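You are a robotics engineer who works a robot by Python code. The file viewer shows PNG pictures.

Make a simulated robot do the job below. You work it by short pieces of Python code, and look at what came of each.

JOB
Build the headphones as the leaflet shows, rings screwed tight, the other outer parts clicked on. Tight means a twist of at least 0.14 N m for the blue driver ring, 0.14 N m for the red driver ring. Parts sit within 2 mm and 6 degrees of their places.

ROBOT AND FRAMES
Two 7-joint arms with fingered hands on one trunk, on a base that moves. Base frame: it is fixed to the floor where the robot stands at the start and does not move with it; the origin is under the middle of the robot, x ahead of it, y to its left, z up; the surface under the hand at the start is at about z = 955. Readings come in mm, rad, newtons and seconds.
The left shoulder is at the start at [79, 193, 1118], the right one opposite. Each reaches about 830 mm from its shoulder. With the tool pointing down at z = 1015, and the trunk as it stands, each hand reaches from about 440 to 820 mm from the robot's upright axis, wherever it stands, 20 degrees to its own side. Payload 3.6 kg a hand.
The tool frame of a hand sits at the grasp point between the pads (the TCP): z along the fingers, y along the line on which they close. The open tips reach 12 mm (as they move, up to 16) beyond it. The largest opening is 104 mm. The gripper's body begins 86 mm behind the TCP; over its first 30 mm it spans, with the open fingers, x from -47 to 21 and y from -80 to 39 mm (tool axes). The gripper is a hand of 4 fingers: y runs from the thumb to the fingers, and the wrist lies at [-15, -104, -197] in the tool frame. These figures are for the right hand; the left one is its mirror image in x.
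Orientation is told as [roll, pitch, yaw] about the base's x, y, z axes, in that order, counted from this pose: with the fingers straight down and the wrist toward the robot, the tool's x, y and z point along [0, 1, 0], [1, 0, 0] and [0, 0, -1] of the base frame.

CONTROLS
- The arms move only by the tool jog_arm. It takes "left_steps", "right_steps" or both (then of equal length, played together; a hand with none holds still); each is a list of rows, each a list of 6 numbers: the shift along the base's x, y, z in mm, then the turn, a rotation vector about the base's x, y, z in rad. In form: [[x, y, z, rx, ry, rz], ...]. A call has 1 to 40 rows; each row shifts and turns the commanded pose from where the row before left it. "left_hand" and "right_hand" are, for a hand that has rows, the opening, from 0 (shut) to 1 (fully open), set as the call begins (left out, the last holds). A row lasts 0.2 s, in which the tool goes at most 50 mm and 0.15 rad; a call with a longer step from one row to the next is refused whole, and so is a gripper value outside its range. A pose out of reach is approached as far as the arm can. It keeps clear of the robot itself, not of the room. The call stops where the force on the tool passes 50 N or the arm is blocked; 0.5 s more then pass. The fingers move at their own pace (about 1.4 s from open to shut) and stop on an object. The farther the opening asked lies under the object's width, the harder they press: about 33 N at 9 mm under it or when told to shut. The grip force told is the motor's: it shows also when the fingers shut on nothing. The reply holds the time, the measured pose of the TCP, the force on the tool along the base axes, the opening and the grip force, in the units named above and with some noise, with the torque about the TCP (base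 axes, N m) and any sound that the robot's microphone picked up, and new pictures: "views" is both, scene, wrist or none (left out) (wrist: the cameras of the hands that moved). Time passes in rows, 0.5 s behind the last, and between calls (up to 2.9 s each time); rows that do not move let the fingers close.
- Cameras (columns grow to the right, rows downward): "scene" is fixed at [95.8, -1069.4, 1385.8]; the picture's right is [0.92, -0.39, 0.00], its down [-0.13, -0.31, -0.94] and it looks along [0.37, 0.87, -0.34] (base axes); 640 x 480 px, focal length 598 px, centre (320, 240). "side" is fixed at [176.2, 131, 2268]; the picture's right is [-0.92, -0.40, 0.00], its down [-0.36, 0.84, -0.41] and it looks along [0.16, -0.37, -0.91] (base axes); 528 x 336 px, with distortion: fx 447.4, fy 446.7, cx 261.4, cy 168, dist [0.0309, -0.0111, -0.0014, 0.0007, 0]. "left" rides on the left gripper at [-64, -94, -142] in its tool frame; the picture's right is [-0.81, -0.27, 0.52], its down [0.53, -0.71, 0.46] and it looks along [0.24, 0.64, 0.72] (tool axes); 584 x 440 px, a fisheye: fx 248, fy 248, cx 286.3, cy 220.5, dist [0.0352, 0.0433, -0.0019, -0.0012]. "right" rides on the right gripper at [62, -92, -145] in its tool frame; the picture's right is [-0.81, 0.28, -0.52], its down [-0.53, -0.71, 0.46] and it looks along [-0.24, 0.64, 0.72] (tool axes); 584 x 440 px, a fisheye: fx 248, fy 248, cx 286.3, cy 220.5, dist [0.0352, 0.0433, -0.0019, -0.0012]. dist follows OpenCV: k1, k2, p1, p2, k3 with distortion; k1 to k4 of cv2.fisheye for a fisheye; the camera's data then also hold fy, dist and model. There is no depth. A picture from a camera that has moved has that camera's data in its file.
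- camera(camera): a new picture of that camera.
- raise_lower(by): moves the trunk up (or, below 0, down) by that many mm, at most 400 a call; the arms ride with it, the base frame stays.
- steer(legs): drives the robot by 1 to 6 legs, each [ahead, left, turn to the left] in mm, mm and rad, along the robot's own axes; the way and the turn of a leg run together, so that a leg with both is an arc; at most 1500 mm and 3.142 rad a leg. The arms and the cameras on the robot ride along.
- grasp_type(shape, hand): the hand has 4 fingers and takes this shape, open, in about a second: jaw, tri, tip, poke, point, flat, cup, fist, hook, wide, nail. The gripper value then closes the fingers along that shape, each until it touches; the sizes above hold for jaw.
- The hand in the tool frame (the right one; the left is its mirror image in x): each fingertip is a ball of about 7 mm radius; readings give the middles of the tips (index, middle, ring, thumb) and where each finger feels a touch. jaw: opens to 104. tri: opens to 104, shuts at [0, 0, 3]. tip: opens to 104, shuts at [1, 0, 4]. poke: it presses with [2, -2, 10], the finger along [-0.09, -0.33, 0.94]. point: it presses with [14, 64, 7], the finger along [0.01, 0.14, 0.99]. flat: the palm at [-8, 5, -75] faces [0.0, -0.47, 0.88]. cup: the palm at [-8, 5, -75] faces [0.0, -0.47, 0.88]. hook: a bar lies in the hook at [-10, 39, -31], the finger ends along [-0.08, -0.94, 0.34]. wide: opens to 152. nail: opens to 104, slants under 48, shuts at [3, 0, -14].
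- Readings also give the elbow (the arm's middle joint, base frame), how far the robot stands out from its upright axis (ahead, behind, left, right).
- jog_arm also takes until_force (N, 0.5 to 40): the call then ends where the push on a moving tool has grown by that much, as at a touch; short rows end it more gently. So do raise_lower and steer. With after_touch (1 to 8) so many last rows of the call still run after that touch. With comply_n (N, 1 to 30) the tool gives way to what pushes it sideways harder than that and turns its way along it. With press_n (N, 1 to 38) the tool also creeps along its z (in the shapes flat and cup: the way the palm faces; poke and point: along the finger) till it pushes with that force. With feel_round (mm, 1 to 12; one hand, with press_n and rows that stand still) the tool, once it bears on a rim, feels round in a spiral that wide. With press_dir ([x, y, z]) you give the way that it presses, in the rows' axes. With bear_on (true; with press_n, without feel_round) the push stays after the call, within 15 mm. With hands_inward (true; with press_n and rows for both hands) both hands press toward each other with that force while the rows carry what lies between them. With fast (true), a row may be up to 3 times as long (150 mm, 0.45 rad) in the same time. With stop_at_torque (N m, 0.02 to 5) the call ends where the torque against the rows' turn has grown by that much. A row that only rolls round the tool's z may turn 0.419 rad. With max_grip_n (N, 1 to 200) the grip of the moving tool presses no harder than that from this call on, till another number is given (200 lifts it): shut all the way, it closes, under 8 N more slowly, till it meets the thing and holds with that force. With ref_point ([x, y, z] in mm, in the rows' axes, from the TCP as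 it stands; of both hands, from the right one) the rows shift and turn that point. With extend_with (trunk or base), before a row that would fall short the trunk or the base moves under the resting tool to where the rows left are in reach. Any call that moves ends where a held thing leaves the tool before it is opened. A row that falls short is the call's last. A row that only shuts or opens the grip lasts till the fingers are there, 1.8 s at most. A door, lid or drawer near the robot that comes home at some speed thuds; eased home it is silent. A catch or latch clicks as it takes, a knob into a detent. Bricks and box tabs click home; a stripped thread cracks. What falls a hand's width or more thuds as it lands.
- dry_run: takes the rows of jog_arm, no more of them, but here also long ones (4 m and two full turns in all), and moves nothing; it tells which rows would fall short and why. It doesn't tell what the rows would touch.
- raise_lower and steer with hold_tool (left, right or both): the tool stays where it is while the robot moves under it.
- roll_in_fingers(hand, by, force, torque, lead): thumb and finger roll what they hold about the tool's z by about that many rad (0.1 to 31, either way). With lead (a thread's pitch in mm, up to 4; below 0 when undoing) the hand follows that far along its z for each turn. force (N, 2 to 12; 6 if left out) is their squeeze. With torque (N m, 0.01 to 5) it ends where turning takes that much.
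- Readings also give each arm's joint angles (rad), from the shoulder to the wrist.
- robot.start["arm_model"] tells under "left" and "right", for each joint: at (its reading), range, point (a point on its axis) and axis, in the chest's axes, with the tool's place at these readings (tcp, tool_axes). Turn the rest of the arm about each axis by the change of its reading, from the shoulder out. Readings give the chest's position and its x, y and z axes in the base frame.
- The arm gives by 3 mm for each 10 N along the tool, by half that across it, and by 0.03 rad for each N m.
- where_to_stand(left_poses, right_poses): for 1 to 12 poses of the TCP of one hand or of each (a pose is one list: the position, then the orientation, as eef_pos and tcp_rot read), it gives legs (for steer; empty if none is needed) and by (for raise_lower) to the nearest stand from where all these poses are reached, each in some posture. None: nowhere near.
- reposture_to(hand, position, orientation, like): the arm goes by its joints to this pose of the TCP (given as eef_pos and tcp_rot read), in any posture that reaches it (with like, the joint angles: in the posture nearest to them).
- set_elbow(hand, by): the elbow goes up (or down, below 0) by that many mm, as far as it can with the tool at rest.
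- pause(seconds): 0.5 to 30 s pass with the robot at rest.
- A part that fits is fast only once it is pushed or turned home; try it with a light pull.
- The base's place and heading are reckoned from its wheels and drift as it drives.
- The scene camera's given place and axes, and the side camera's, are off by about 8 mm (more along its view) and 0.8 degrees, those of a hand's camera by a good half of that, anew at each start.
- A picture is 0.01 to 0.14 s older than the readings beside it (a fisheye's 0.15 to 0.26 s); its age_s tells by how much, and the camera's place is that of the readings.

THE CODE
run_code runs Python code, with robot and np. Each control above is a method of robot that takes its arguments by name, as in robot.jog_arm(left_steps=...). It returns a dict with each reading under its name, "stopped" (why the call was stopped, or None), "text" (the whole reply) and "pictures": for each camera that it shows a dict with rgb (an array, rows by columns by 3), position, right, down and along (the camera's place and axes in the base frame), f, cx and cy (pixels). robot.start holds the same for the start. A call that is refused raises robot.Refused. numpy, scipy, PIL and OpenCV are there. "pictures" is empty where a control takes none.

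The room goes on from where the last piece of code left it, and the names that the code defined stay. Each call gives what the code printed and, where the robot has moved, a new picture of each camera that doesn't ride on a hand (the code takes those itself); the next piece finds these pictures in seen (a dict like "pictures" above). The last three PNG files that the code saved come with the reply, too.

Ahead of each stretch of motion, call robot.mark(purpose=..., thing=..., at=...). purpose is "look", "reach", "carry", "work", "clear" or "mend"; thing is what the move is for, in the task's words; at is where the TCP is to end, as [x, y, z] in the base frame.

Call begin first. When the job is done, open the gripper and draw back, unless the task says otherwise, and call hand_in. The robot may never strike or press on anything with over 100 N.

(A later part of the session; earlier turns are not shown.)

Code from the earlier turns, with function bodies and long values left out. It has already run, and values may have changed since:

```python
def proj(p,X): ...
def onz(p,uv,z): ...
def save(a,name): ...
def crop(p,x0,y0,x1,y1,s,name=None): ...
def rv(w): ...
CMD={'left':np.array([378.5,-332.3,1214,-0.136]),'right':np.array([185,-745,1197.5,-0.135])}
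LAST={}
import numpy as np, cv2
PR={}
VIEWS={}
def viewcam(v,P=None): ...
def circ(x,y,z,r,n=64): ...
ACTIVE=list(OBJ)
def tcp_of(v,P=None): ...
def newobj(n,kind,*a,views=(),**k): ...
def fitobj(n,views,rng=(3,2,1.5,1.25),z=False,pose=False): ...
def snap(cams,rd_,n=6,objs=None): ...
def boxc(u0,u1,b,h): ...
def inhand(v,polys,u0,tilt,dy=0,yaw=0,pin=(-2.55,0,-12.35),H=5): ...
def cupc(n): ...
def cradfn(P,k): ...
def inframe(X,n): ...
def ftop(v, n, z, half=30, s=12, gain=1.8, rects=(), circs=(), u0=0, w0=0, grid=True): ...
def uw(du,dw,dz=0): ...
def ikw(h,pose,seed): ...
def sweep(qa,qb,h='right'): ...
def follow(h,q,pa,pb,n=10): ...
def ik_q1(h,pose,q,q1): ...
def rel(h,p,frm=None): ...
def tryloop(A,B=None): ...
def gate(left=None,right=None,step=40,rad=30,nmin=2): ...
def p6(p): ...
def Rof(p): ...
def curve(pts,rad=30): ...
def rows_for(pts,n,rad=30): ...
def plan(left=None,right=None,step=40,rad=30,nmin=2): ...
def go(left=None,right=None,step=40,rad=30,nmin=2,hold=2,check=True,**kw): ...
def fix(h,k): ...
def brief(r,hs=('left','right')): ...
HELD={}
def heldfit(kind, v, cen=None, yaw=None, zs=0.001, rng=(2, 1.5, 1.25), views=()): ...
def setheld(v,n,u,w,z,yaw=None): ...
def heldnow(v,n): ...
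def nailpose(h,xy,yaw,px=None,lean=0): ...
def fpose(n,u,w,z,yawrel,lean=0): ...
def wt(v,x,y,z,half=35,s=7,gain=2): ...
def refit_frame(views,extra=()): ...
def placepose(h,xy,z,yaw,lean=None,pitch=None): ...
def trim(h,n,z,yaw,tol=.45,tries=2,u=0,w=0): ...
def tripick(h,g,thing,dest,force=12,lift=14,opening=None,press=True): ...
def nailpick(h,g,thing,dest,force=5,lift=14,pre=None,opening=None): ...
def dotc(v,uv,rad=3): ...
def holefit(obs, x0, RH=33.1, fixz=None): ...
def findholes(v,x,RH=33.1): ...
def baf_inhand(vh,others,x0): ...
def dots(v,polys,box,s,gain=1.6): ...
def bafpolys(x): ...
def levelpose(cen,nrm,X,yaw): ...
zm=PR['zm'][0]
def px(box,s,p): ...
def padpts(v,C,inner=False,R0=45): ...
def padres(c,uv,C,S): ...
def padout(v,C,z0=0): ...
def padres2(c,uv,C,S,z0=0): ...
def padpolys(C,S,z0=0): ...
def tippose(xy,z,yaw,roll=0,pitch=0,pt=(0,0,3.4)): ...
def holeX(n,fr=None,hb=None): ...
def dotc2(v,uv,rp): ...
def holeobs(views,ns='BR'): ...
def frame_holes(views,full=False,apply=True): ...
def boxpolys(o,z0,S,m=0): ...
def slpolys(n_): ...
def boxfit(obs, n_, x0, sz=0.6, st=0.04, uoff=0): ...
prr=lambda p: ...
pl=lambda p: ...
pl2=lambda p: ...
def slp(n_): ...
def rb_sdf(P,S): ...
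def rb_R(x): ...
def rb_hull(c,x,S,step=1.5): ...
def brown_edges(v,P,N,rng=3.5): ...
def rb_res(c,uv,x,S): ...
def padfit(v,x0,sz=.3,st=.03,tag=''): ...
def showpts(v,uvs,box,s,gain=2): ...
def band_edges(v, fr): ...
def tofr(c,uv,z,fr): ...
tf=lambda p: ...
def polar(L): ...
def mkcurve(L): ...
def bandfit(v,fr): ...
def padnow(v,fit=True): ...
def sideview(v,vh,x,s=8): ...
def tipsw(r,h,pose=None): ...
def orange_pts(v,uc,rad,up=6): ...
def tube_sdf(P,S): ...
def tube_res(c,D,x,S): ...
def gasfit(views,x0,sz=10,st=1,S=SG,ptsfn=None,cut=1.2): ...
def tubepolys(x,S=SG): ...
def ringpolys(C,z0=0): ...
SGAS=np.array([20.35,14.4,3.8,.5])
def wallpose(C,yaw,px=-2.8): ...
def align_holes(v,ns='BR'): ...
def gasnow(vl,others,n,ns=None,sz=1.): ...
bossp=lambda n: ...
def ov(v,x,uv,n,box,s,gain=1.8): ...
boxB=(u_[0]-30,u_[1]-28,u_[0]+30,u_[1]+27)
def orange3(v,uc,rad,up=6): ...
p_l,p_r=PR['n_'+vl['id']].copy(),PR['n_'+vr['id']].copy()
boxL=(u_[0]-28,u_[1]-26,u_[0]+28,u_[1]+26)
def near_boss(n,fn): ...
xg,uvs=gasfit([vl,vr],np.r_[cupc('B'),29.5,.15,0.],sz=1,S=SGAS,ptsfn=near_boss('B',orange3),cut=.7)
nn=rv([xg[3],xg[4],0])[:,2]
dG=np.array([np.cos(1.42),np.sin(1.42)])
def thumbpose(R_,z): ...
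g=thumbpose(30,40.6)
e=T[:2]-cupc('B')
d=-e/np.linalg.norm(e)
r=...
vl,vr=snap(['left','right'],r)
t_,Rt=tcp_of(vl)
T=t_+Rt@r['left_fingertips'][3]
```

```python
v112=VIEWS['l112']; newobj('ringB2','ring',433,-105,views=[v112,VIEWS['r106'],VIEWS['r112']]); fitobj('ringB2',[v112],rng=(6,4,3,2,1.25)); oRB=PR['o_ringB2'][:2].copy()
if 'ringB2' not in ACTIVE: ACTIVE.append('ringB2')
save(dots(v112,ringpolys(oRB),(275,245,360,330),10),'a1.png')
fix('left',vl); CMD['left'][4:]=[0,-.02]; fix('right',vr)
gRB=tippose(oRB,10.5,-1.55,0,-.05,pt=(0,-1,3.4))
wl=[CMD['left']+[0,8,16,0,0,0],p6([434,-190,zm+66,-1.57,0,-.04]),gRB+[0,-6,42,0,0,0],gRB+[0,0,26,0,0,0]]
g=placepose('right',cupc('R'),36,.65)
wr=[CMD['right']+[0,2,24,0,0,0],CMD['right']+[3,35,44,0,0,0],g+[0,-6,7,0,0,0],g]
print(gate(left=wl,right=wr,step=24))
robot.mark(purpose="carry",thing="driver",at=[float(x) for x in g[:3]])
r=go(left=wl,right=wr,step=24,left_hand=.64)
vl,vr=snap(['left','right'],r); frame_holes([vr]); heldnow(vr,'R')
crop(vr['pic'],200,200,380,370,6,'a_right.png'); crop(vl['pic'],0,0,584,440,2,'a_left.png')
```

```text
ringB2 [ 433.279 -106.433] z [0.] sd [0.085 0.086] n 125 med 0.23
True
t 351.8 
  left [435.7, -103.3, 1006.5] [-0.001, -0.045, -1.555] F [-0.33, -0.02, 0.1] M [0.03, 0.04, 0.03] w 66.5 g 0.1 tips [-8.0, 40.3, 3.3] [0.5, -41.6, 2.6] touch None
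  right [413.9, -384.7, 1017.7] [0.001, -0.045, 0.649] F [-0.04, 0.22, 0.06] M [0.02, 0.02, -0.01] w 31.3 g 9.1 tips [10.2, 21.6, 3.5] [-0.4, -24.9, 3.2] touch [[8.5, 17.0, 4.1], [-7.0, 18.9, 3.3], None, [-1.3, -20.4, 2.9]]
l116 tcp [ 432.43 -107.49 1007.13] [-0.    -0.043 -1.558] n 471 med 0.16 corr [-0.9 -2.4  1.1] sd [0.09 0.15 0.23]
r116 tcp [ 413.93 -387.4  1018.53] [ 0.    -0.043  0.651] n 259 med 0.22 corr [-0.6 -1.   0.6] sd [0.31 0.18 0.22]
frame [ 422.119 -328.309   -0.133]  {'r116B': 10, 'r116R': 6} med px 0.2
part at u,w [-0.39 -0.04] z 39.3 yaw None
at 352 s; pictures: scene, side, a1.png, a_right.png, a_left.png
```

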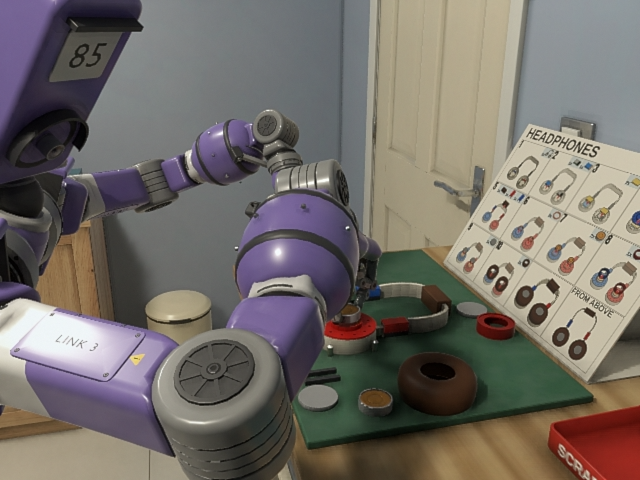

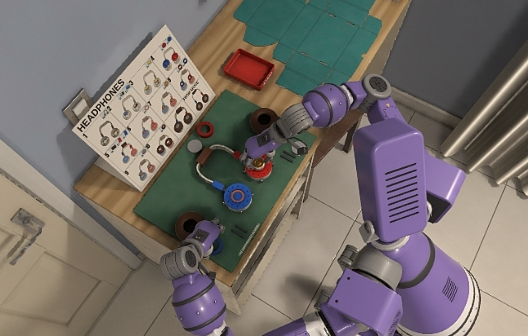

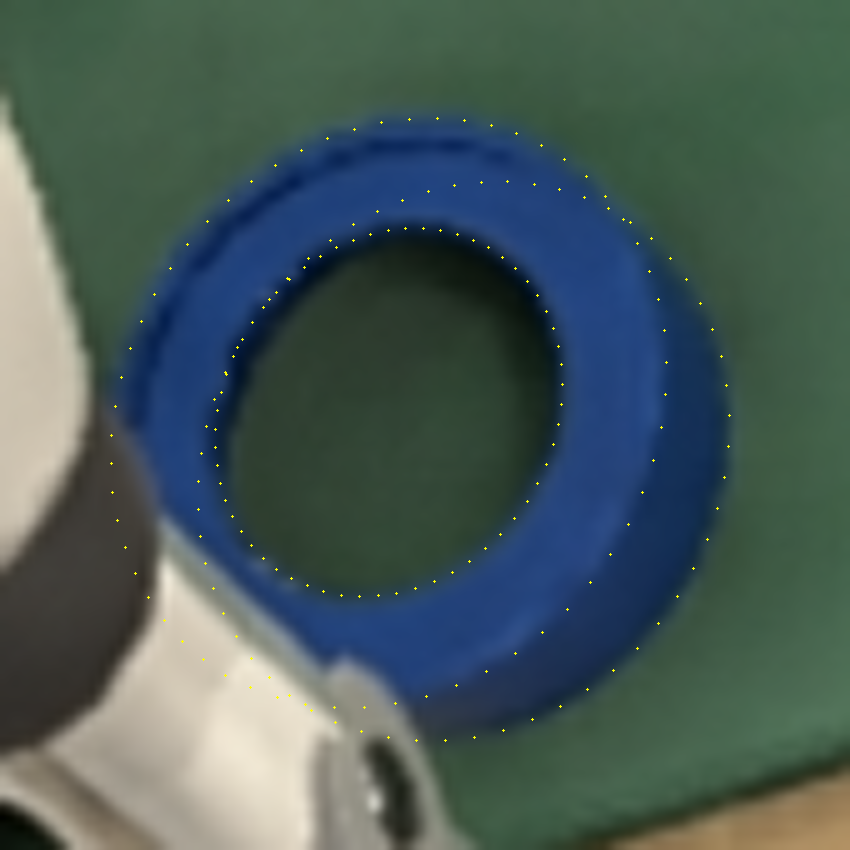

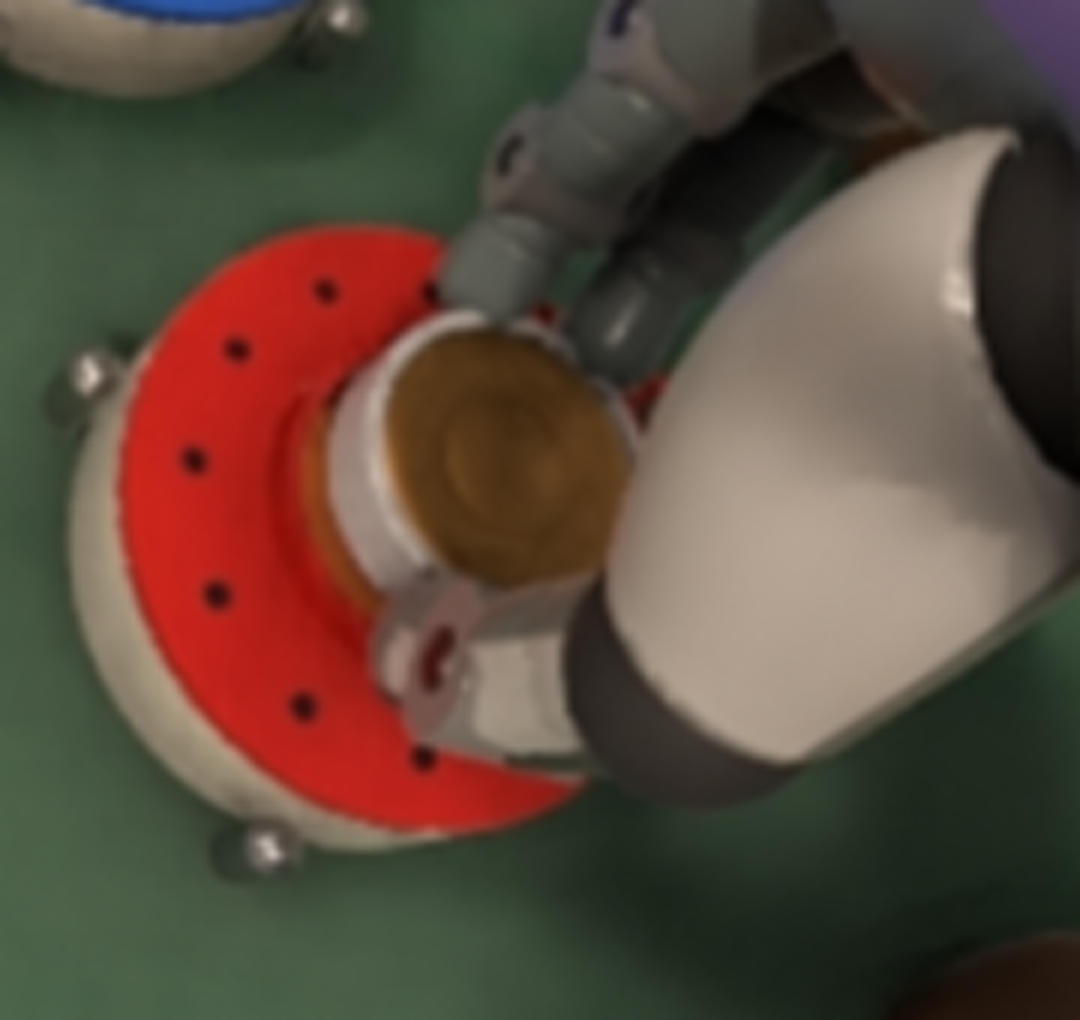

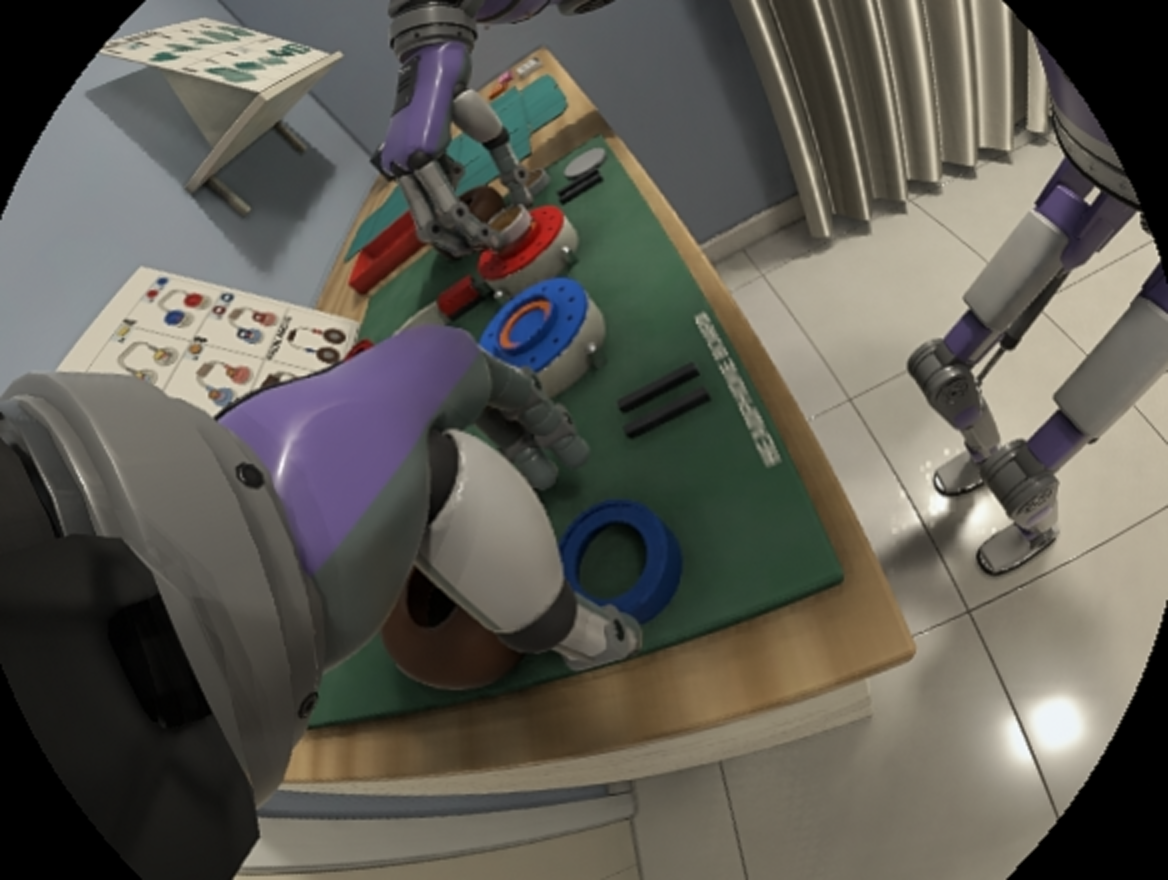

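```python
fitobj('ringB2',[vl]); oRB=PR['o_ringB2'][:2].copy(); gRB=tippose(oRB,10.5,-1.55,0,-.05,pt=(0,-1,3.4)); fix('left',vl)
HELD['right']['cen']=np.array([-.4,-.65,12.3]); e,zb=heldnow(vr,'R'); fix('right',vr)
g=placepose('right',cupc('R'),34.3,.65); print(g-CMD['right'])
r=go(left=[gRB+[0,0,1,0,0,0]],right=[g],step=9)
vl,vr,vs=snap(['left','right','scene'],r); frame_holes([vr]); e,zb=heldnow(vr,'R')
t_,Rt=tcp_of(vr); X=t_+Rt@HELD['right']['cen']
def drvpolys(X): return [circ(X[0],X[1],X[2]+z_,20.1,48)[0] for z_ in(0,10.75)]
def around(v,X,hw,hh): u=proj(viewcam(v),X).astype(int); return (u[0]-hw,u[1]-hh,u[0]+hw,u[1]+hh)
align_holes(vl,'R')
save(showpts(vr,[proj(viewcam(vr),np.vstack(drvpolys(X))),proj(viewcam(vr),np.vstack(bossp('R')))],(235,235,325,325),11,1.6),'a1.png')
save(showpts(vs,[proj(viewcam(vs),np.vstack(drvpolys(X))),proj(viewcam(vs),np.vstack(bossp('R')+[holeX('R')]))],around(vs,X,34,26),15,1.6),'a2.png')
save(showpts(vl,[proj(viewcam(vl),np.vstack(drvpolys(X))),proj(viewcam(vl),np.vstack(bossp('R')+[holeX('R')]))],around(vl,X,30,26),16,1.6),'a3.png')
```

```text
ringB2 [ 433.237 -106.454] z [0.] sd [0.083 0.092] n 110 med 0.17
part at u,w [-0.1   0.06] z 38.89 yaw None
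[ 0.016 -0.13  -4.591 -0.001  0.     0.   ]
t 353.1 
  left [435.8, -105.0, 981.6] [-0.001, -0.045, -1.555] F [0.04, 0.08, -0.35] M [0.0, -0.03, 0.01] w 66.5 g 0.0 tips [-8.0, 40.3, 3.3] [0.5, -41.6, 2.6] touch None
  right [413.7, -385.7, 1014.3] [0.001, -0.045, 0.649] F [0.03, 0.14, -0.19] M [-0.02, 0.0, 0.0] w 31.3 g 9.0 tips [10.2, 21.6, 3.5] [-0.6, -25.4, 2.7] touch [[8.4, 17.7, 3.7], [-6.9, 19.3, 2.9], None, [-0.9, -20.2, 2.1]]
l117 tcp [ 435.39 -106.57  982.84] [ 0.    -0.042 -1.557] n 502 med 0.15 corr [ 0.4 -2.2  0.6] sd [0.06 0.16 0.21]
r117 tcp [ 413.11 -387.11 1013.71] [-0.    -0.041  0.651] n 241 med 0.2 corr [-0.  -0.4  0.3] sd [0.25 0.16 0.19]
frame [ 422.583 -327.733   -0.132]  {'r117B': 10, 'r117R': 5} med px 0.22
part at u,w [-1.37 -0.4 ] z 34.08 yaw None
few holes
at 353 s; pictures: scene, side, a1.png, a2.png, a3.png
```

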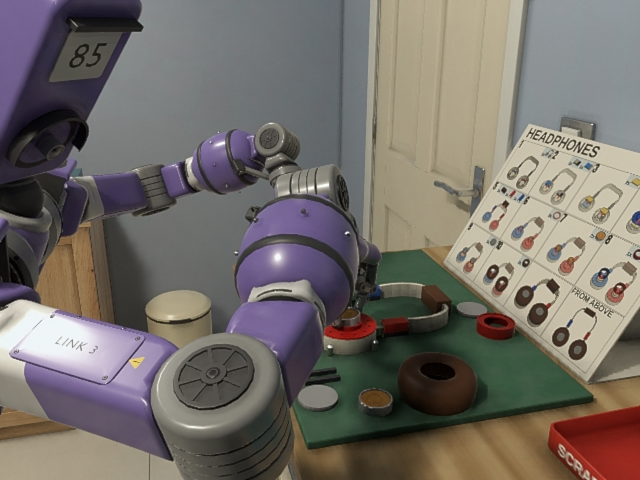

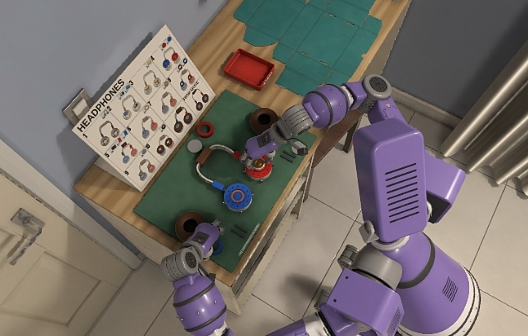

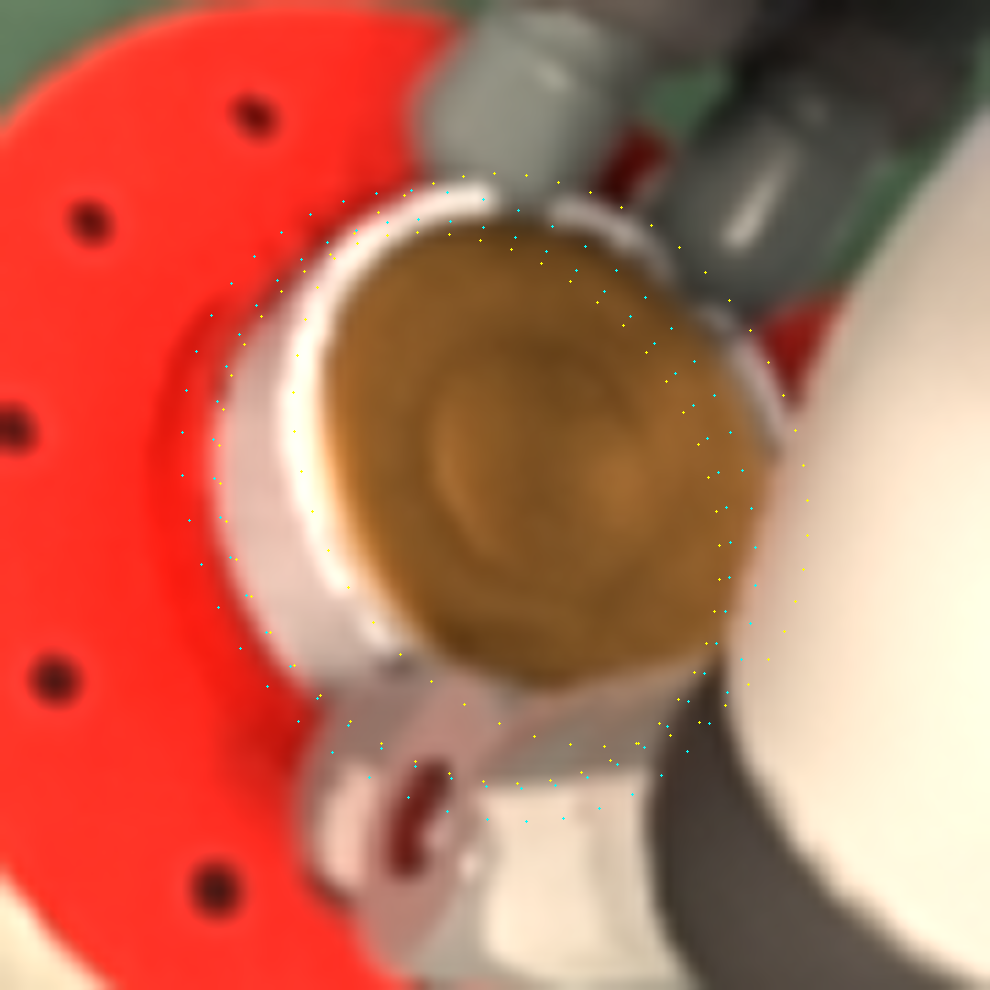

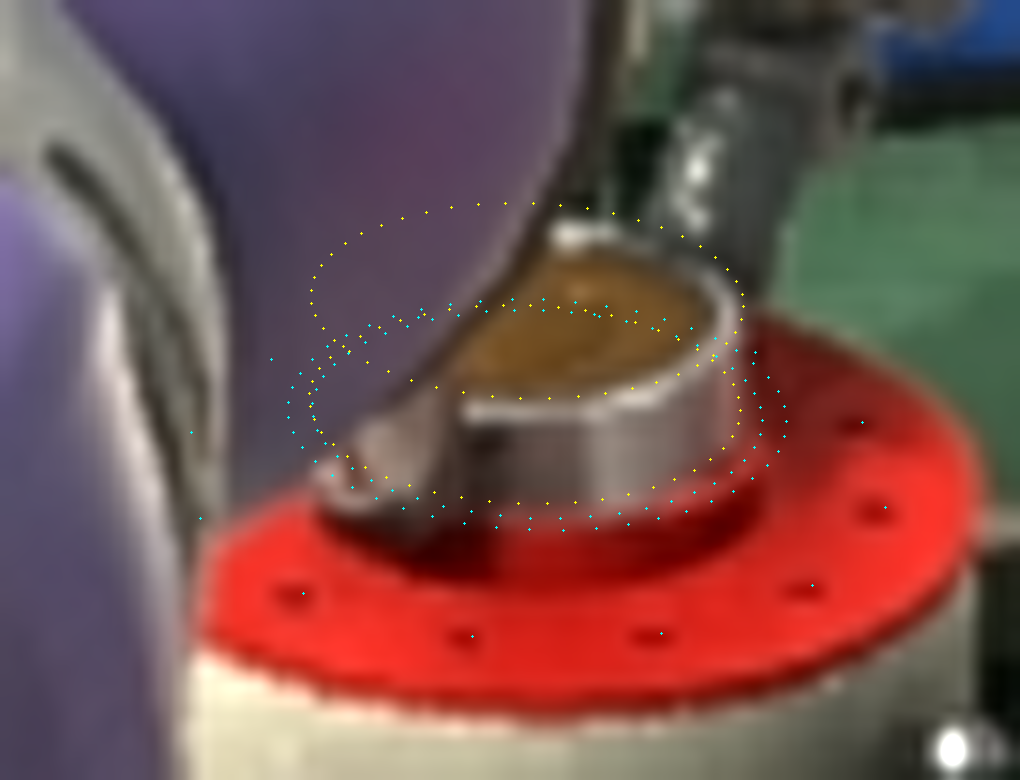

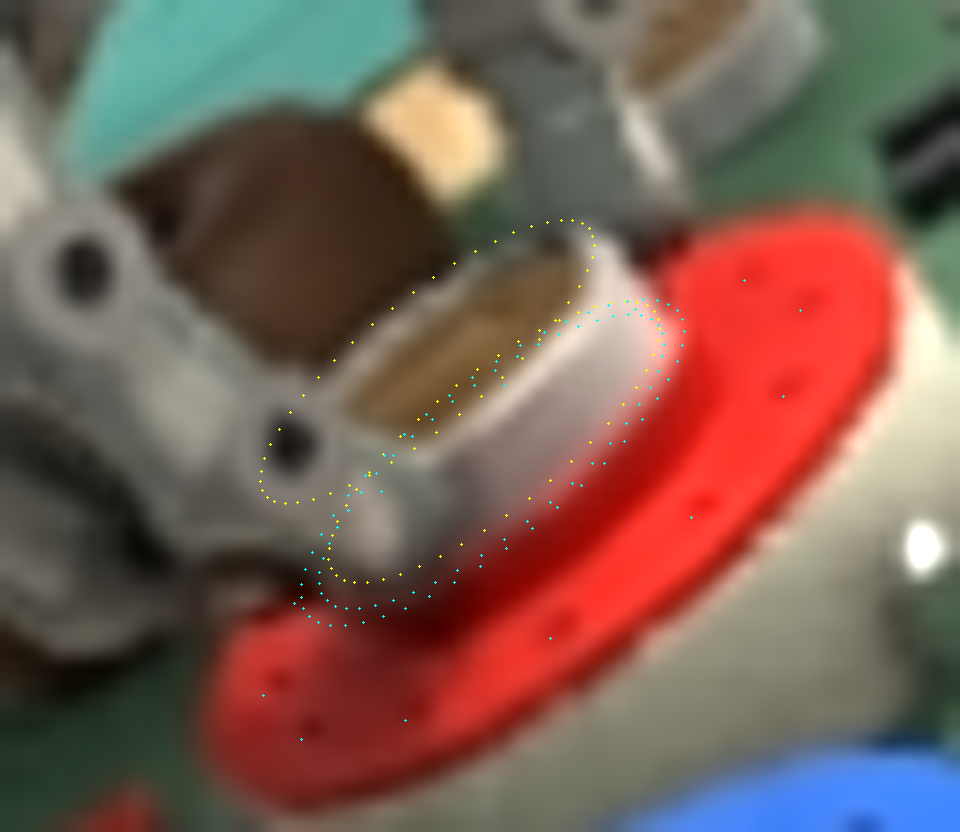

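```python
import inspect
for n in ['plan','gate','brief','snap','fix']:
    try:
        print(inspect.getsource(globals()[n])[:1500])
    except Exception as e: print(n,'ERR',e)
print(type(VIEWS), vr['id'], vl['id'], list(vr.keys()))
save(np.clip(vr['pic']['rgb']*1.5,0,255),'a.png'); save(np.clip(vl['pic']['rgb']*1.5,0,255),'b.png')
print(vr['rd']['text'])
```

```text
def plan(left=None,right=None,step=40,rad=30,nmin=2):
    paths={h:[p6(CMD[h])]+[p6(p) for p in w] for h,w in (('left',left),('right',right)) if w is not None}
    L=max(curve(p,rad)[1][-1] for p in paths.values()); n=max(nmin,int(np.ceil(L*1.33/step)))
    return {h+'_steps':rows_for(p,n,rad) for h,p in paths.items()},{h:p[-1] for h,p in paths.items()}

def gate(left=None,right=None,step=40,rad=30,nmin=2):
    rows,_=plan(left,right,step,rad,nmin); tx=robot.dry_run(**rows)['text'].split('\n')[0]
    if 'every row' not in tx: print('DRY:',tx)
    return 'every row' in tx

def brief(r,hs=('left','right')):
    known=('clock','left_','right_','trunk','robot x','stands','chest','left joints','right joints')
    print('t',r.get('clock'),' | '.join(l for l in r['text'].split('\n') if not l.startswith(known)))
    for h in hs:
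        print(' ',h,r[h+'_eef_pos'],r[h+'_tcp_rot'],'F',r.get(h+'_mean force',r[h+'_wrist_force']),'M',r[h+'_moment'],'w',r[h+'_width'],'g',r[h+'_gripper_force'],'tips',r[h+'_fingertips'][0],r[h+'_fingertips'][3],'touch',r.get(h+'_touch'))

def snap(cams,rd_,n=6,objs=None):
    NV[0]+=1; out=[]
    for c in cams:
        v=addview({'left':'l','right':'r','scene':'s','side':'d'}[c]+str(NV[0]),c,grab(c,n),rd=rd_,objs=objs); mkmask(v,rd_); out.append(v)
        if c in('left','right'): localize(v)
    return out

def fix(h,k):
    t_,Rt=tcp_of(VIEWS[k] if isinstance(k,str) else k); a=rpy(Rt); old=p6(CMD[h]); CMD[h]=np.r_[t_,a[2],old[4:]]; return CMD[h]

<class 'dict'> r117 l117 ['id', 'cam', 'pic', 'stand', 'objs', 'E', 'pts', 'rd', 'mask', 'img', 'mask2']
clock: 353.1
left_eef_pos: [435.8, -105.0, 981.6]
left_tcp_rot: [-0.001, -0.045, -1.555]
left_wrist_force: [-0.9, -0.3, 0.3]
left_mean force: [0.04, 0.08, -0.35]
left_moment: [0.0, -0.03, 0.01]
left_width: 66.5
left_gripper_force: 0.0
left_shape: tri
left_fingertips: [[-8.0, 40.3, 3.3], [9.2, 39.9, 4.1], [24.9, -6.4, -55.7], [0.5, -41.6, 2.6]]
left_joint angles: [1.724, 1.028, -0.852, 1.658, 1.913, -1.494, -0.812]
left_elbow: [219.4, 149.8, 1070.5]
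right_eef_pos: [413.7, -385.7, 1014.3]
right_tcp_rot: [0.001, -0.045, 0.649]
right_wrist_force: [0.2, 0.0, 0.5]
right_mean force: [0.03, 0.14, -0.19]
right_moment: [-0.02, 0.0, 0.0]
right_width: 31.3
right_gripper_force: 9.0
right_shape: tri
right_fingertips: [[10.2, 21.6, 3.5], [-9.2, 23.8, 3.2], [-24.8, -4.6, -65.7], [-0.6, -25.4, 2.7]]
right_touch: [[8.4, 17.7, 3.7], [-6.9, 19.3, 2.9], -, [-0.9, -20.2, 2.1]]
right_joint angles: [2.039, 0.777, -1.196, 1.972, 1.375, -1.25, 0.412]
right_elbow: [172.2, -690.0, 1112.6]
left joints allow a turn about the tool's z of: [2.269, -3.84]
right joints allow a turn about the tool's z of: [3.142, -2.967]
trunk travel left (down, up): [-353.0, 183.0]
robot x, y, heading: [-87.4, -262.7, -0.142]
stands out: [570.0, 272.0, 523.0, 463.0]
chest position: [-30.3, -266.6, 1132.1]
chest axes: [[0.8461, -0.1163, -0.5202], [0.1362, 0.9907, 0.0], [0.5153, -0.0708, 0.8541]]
at 353 s; pictures: a.png, b.png
```

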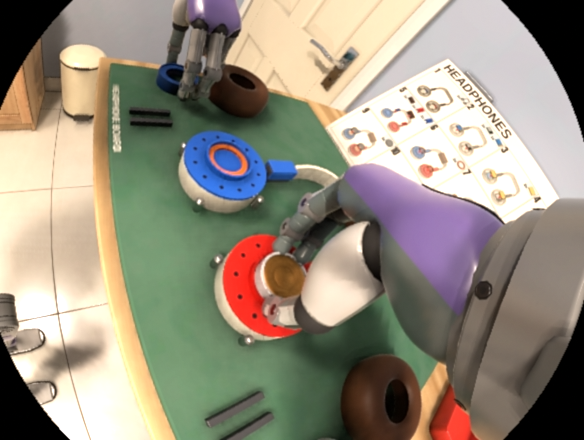

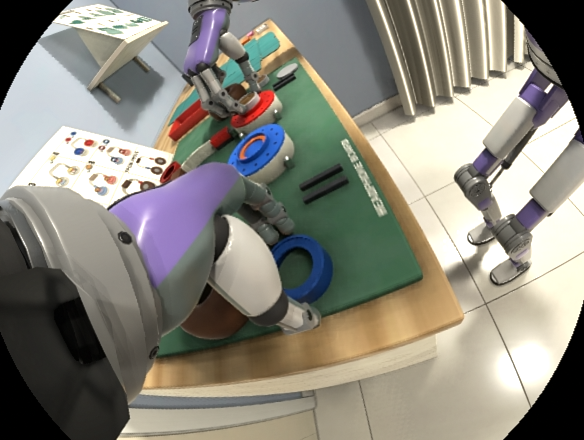

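```python
robot.mark(purpose="carry",thing="driver",at=[414.1,-387.0,1010.0])
d=np.array(uw(1.1,0.3))
rr=[list(d),[0]*6,[0,0,-1.2,0,0,0],[0,0,-1.2,0,0,0],[0,0,-1.2,0,0,0],[0]*6,[0]*6]
ll=[[-1.2,-.4,-.8,0,0,0],[-1.0,-.3,-.7,0,0,0]]+[[0]*6]*5
r=robot.jog_arm(right_steps=[[float(x) for x in a] for a in rr],left_steps=ll,until_force=3); brief(r)
vr,vl=snap(['right','left'],r)
fix('right',vr); fix('left',vl); print(CMD)
e,z=heldnow(vr,'R'); t_,Rt=tcp_of(vr); X=t_+Rt@HELD['right']['cen']
box=around(vr,X,50,45); save(dots(vr,drvpolys(X)+bossp('R'),box,9),'a.png')
box=around(vl,X,35,30); save(dots(vl,[],box,12),'b.png')
```

```text
t 354.8 stopped in row 6 (right hand): the force on the tool changed by as much as was asked; the commanded pose now lies on the row's line, as far along as the tool got
  left [435.7, -106.6, 981.1] [-0.001, -0.045, -1.555] F [0.3, -0.2, -0.7] M [-0.02, 0.03, -0.02] w 66.5 g 0.2 tips [-8.0, 40.3, 3.3] [0.5, -41.6, 2.6] touch None
  right [415.1, -386.1, 1012.0] [0.001, -0.046, 0.649] F [-0.8, -0.1, 1.2] M [0.03, -0.01, -0.02] w 32.1 g 9.6 tips [9.7, 22.0, 4.3] [0.8, -24.9, 2.7] touch [[7.9, 18.5, 3.2], [-7.1, 18.2, 5.5], None, [-0.3, -19.9, 3.6]]
r118 tcp [ 414.05 -386.68 1012.04] [-0.001 -0.042  0.65 ] n 232 med 0.18 corr [0.4 0.2 0.6] sd [0.27 0.16 0.19]
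l118 tcp [ 432.43 -107.86  981.37] [-0.    -0.042 -1.556] n 487 med 0.15 corr [-0.  -0.6  0.4] sd [0.06 0.16 0.21]
{'left': array([ 432.429, -107.857,  981.369,   -1.556,    0.   ,   -0.05 ]), 'right': array([ 414.05 , -386.678, 1012.04 ,    0.65 ,    0.   ,   -0.05 ])}
part at u,w [-0.49  0.15] z 32.41 yaw None
at 355 s; pictures: scene, side, a.png, b.png
```

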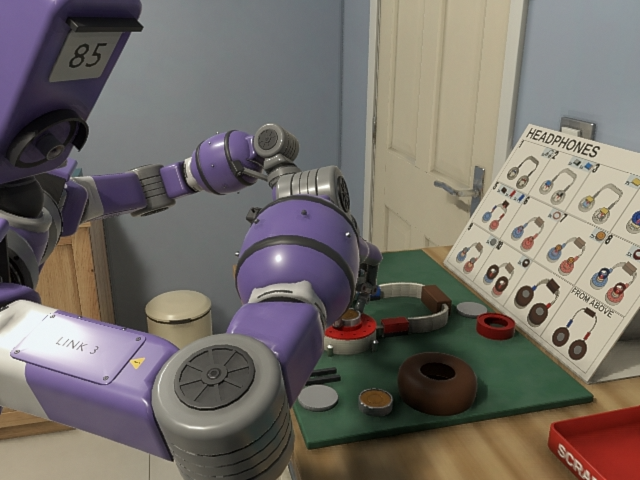

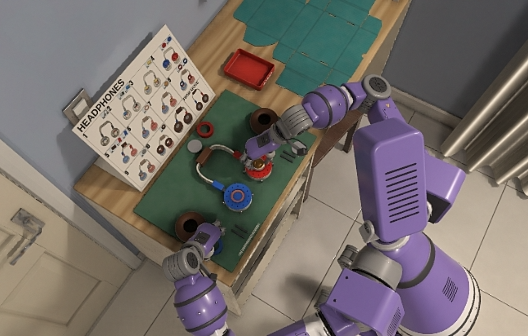

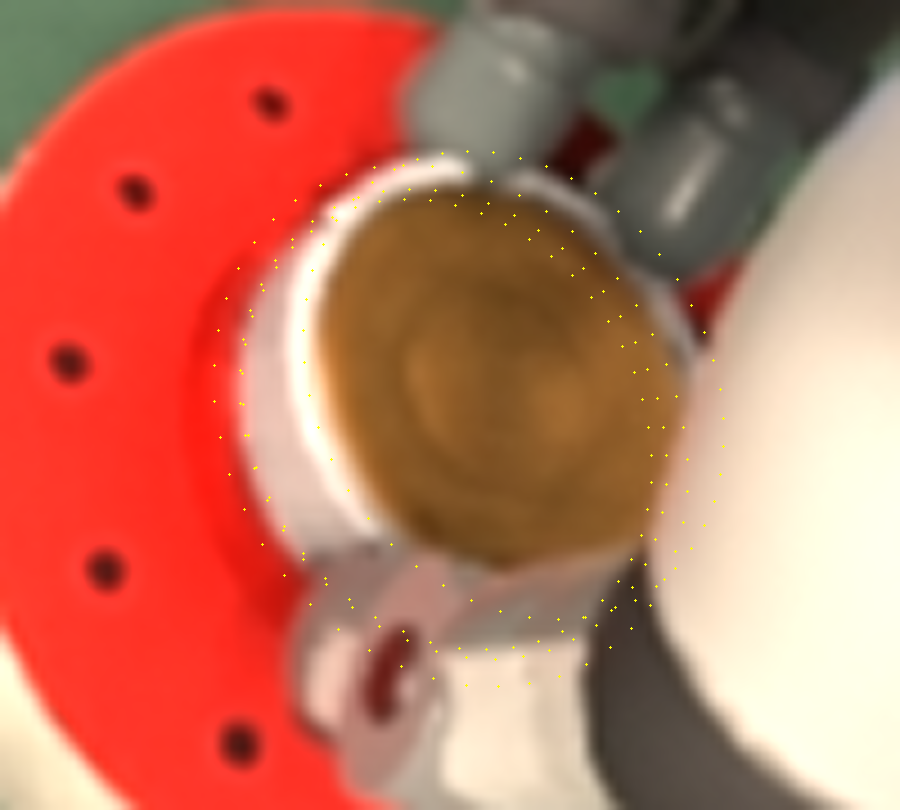

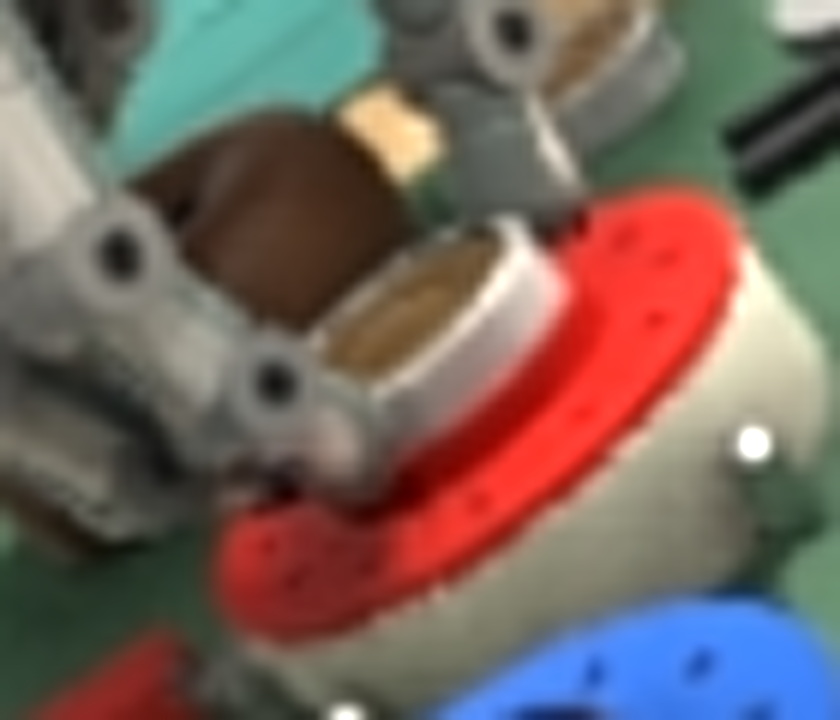

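```python
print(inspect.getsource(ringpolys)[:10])
print(PR['S_drv'] if 'S_drv' in PR else [k for k in PR if k.startswith('S_')])
vs,vd=snap(['scene','side'],r)
C=np.r_[cupc('R'),zm+33]
a=dots(vs,drvpolys(np.r_[cupc('R'),zm+29.9])+bossp('R'),around(vs,C,28,20),16,gain=1.8); b=dots(vs,[],around(vs,C,28,20),16,gain=1.8)
save(np.vstack([a,b]),'a.png')
a=dots(vl,drvpolys(np.r_[cupc('R'),zm+29.9])+bossp('R'),around(vl,C,25,22),16,gain=1.3); b=dots(vl,[],around(vl,C,25,22),16,gain=1.3)
save(np.hstack([a,b]),'b.png')
a=dots(vr,drvpolys(np.r_[cupc('R'),zm+29.9])+bossp('R'),around(vr,C,38,38),10,gain=1.0); b=dots(vr,[],around(vr,C,38,38),10,gain=1.0)
save(np.hstack([a,b]),'c.png')
```

```text
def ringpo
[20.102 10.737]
at 355 s; pictures: a.png, b.png, c.png
```

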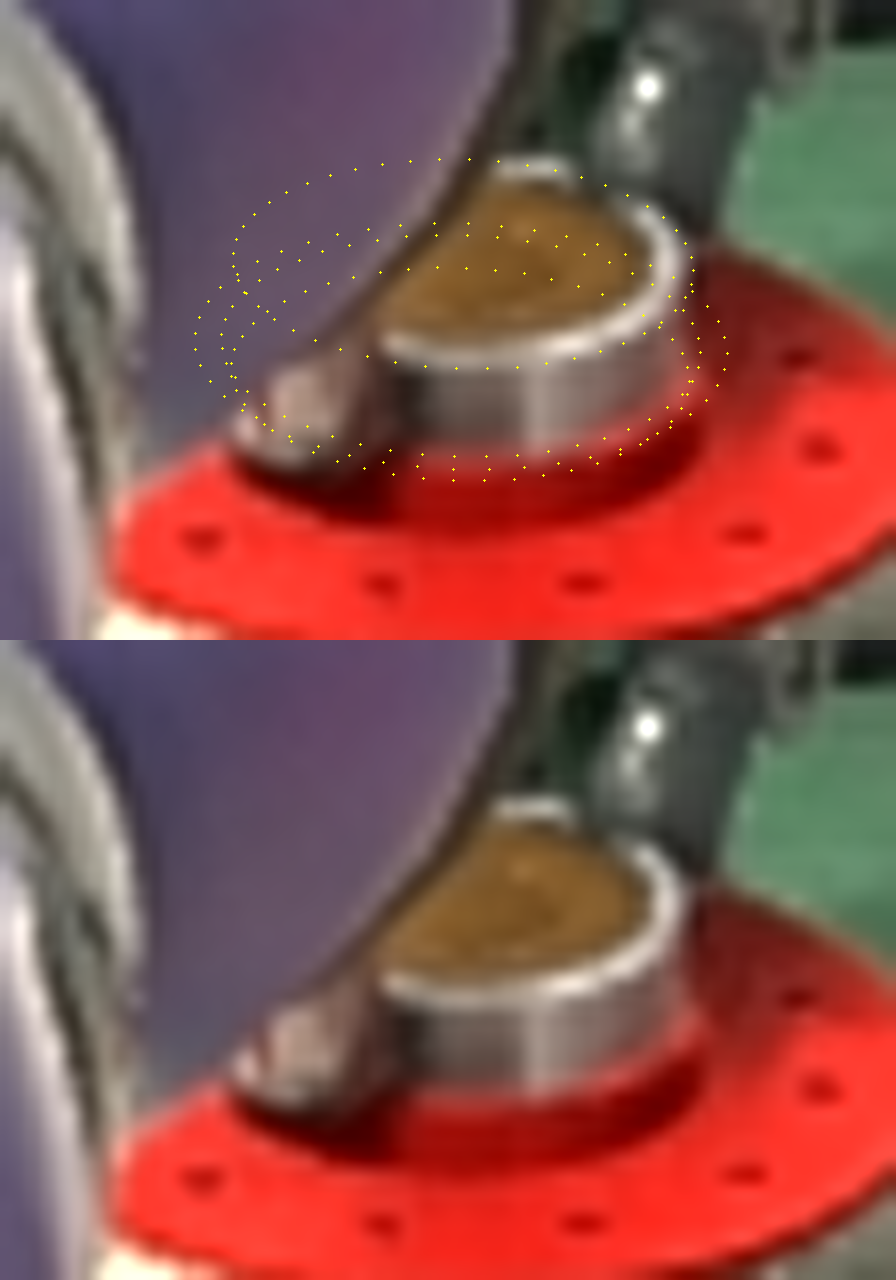

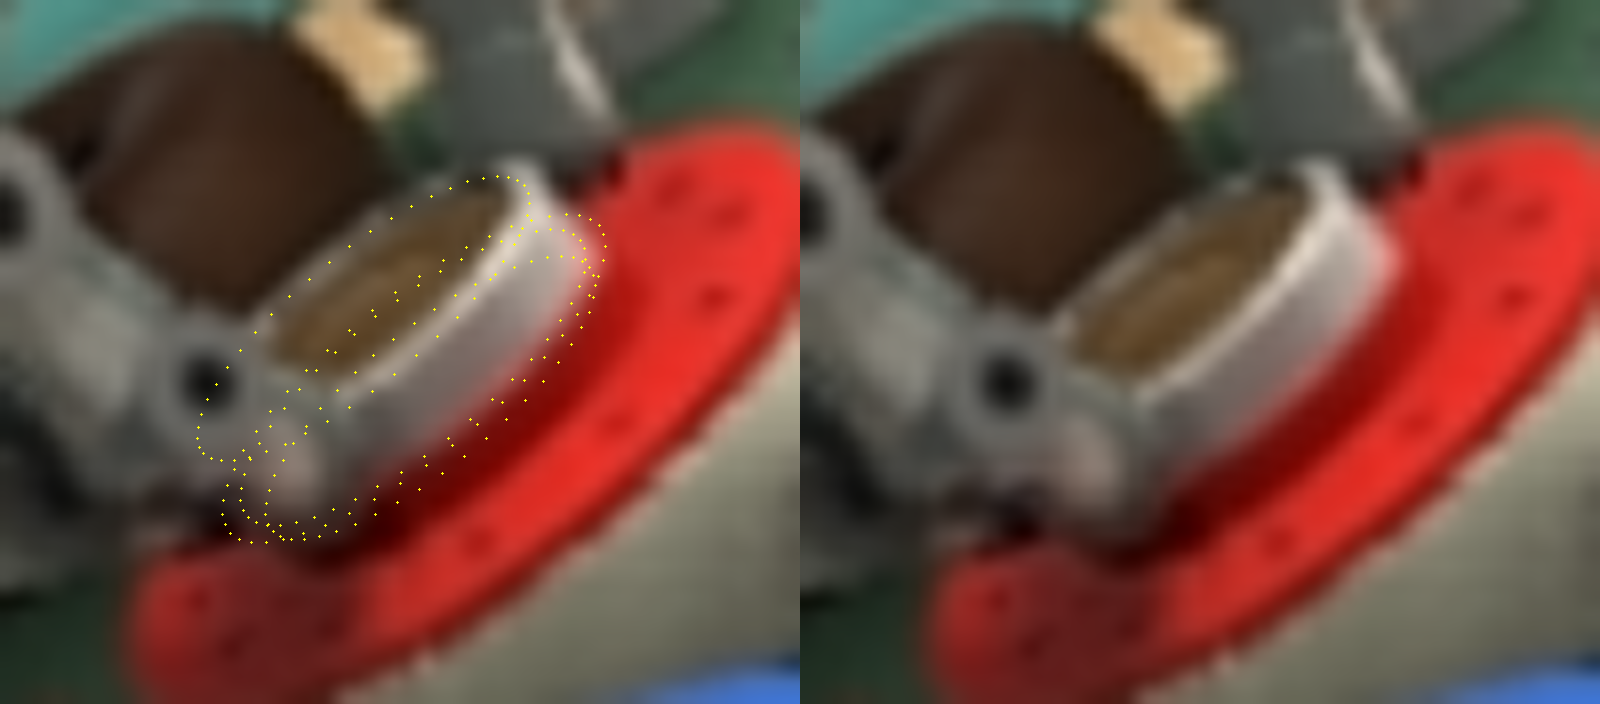

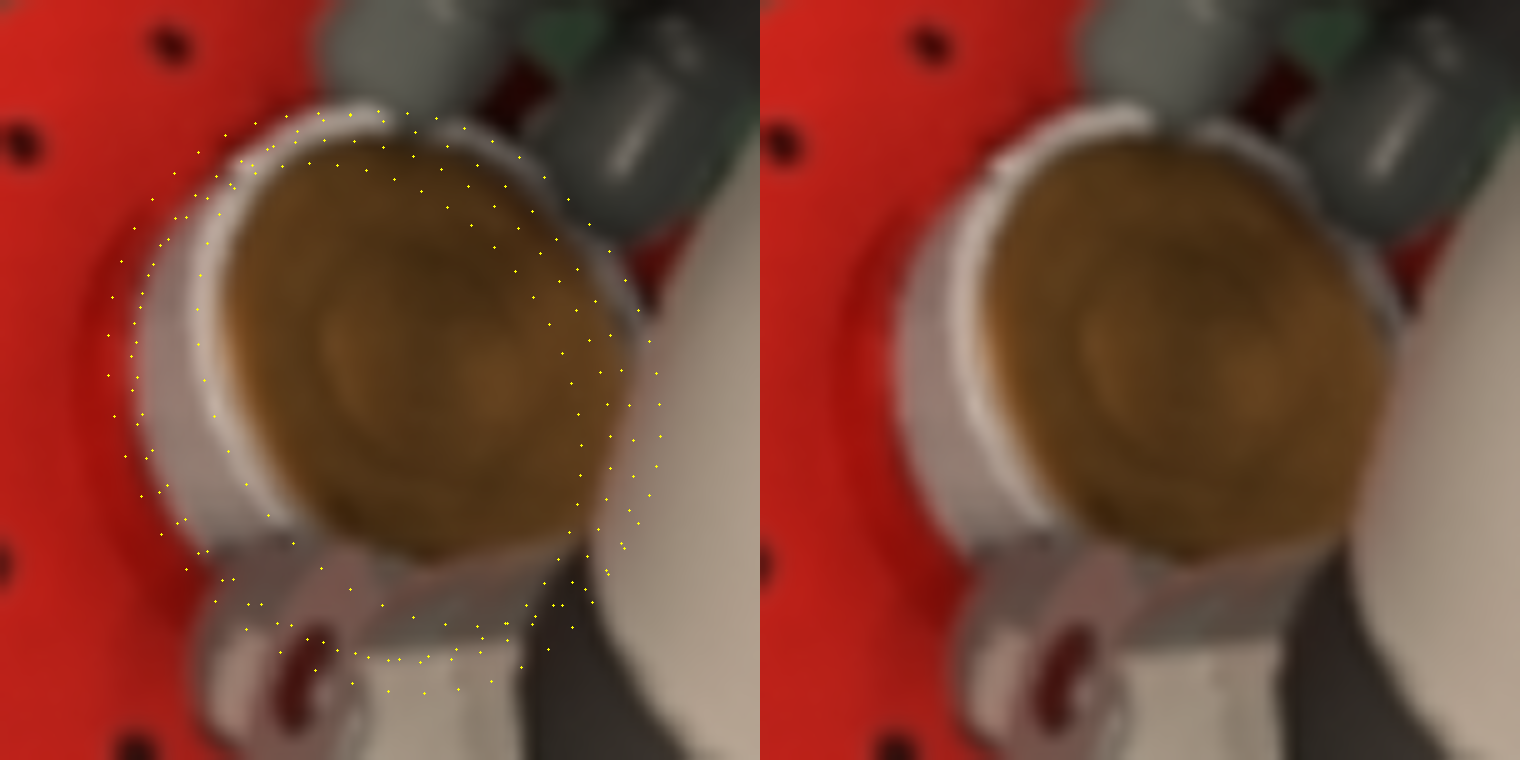

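```python
robot.mark(purpose="clear",thing="driver",at=[414.0,-386.7,1012.0])
r=robot.jog_arm(right_steps=[[0]*6]*4,right_hand=0.5); brief(r,['right'])
vr,vs=snap(['right','scene'],r)
C=np.r_[cupc('R'),zm+33]
a=dots(vs,drvpolys(np.r_[cupc('R'),zm+29.9])+bossp('R'),around(vs,C,28,20),16,gain=1.8); b=dots(vs,[],around(vs,C,28,20),16,gain=1.8)
save(np.vstack([a,b]),'a.png')
a=dots(vr,drvpolys(np.r_[cupc('R'),zm+29.9])+bossp('R'),around(vr,C,38,38),10,gain=1.3); b=dots(vr,[],around(vr,C,38,38),10,gain=1.3)
save(np.hstack([a,b]),'c.png')
vl,=snap(['left'],r)
a=dots(vl,drvpolys(np.r_[cupc('R'),zm+29.9])+bossp('R'),around(vl,C,25,22),16,gain=1.3); b=dots(vl,[],around(vl,C,25,22),16,gain=1.3)
save(np.hstack([a,b]),'b.png')
```

```text
t 356.7 
  right [415.1, -385.9, 1011.6] [0.001, -0.044, 0.65] F [0.15, 0.02, 0.25] M [0.01, 0.02, -0.03] w 51.2 g 0.0 tips [9.0, 32.7, 4.3] [-0.2, -34.0, 3.1] touch None
r120 tcp [ 414.18 -386.52 1011.97] [-0.001 -0.041  0.651] n 241 med 0.23 corr [0.5 0.2 0.9] sd [0.25 0.16 0.19]
l121 tcp [ 432.45 -107.92  981.5 ] [ 0.    -0.042 -1.557] n 472 med 0.15 corr [-0.1 -0.7  0.5] sd [0.06 0.16 0.21]
at 357 s; pictures: scene, side, a.png, c.png, b.png
```

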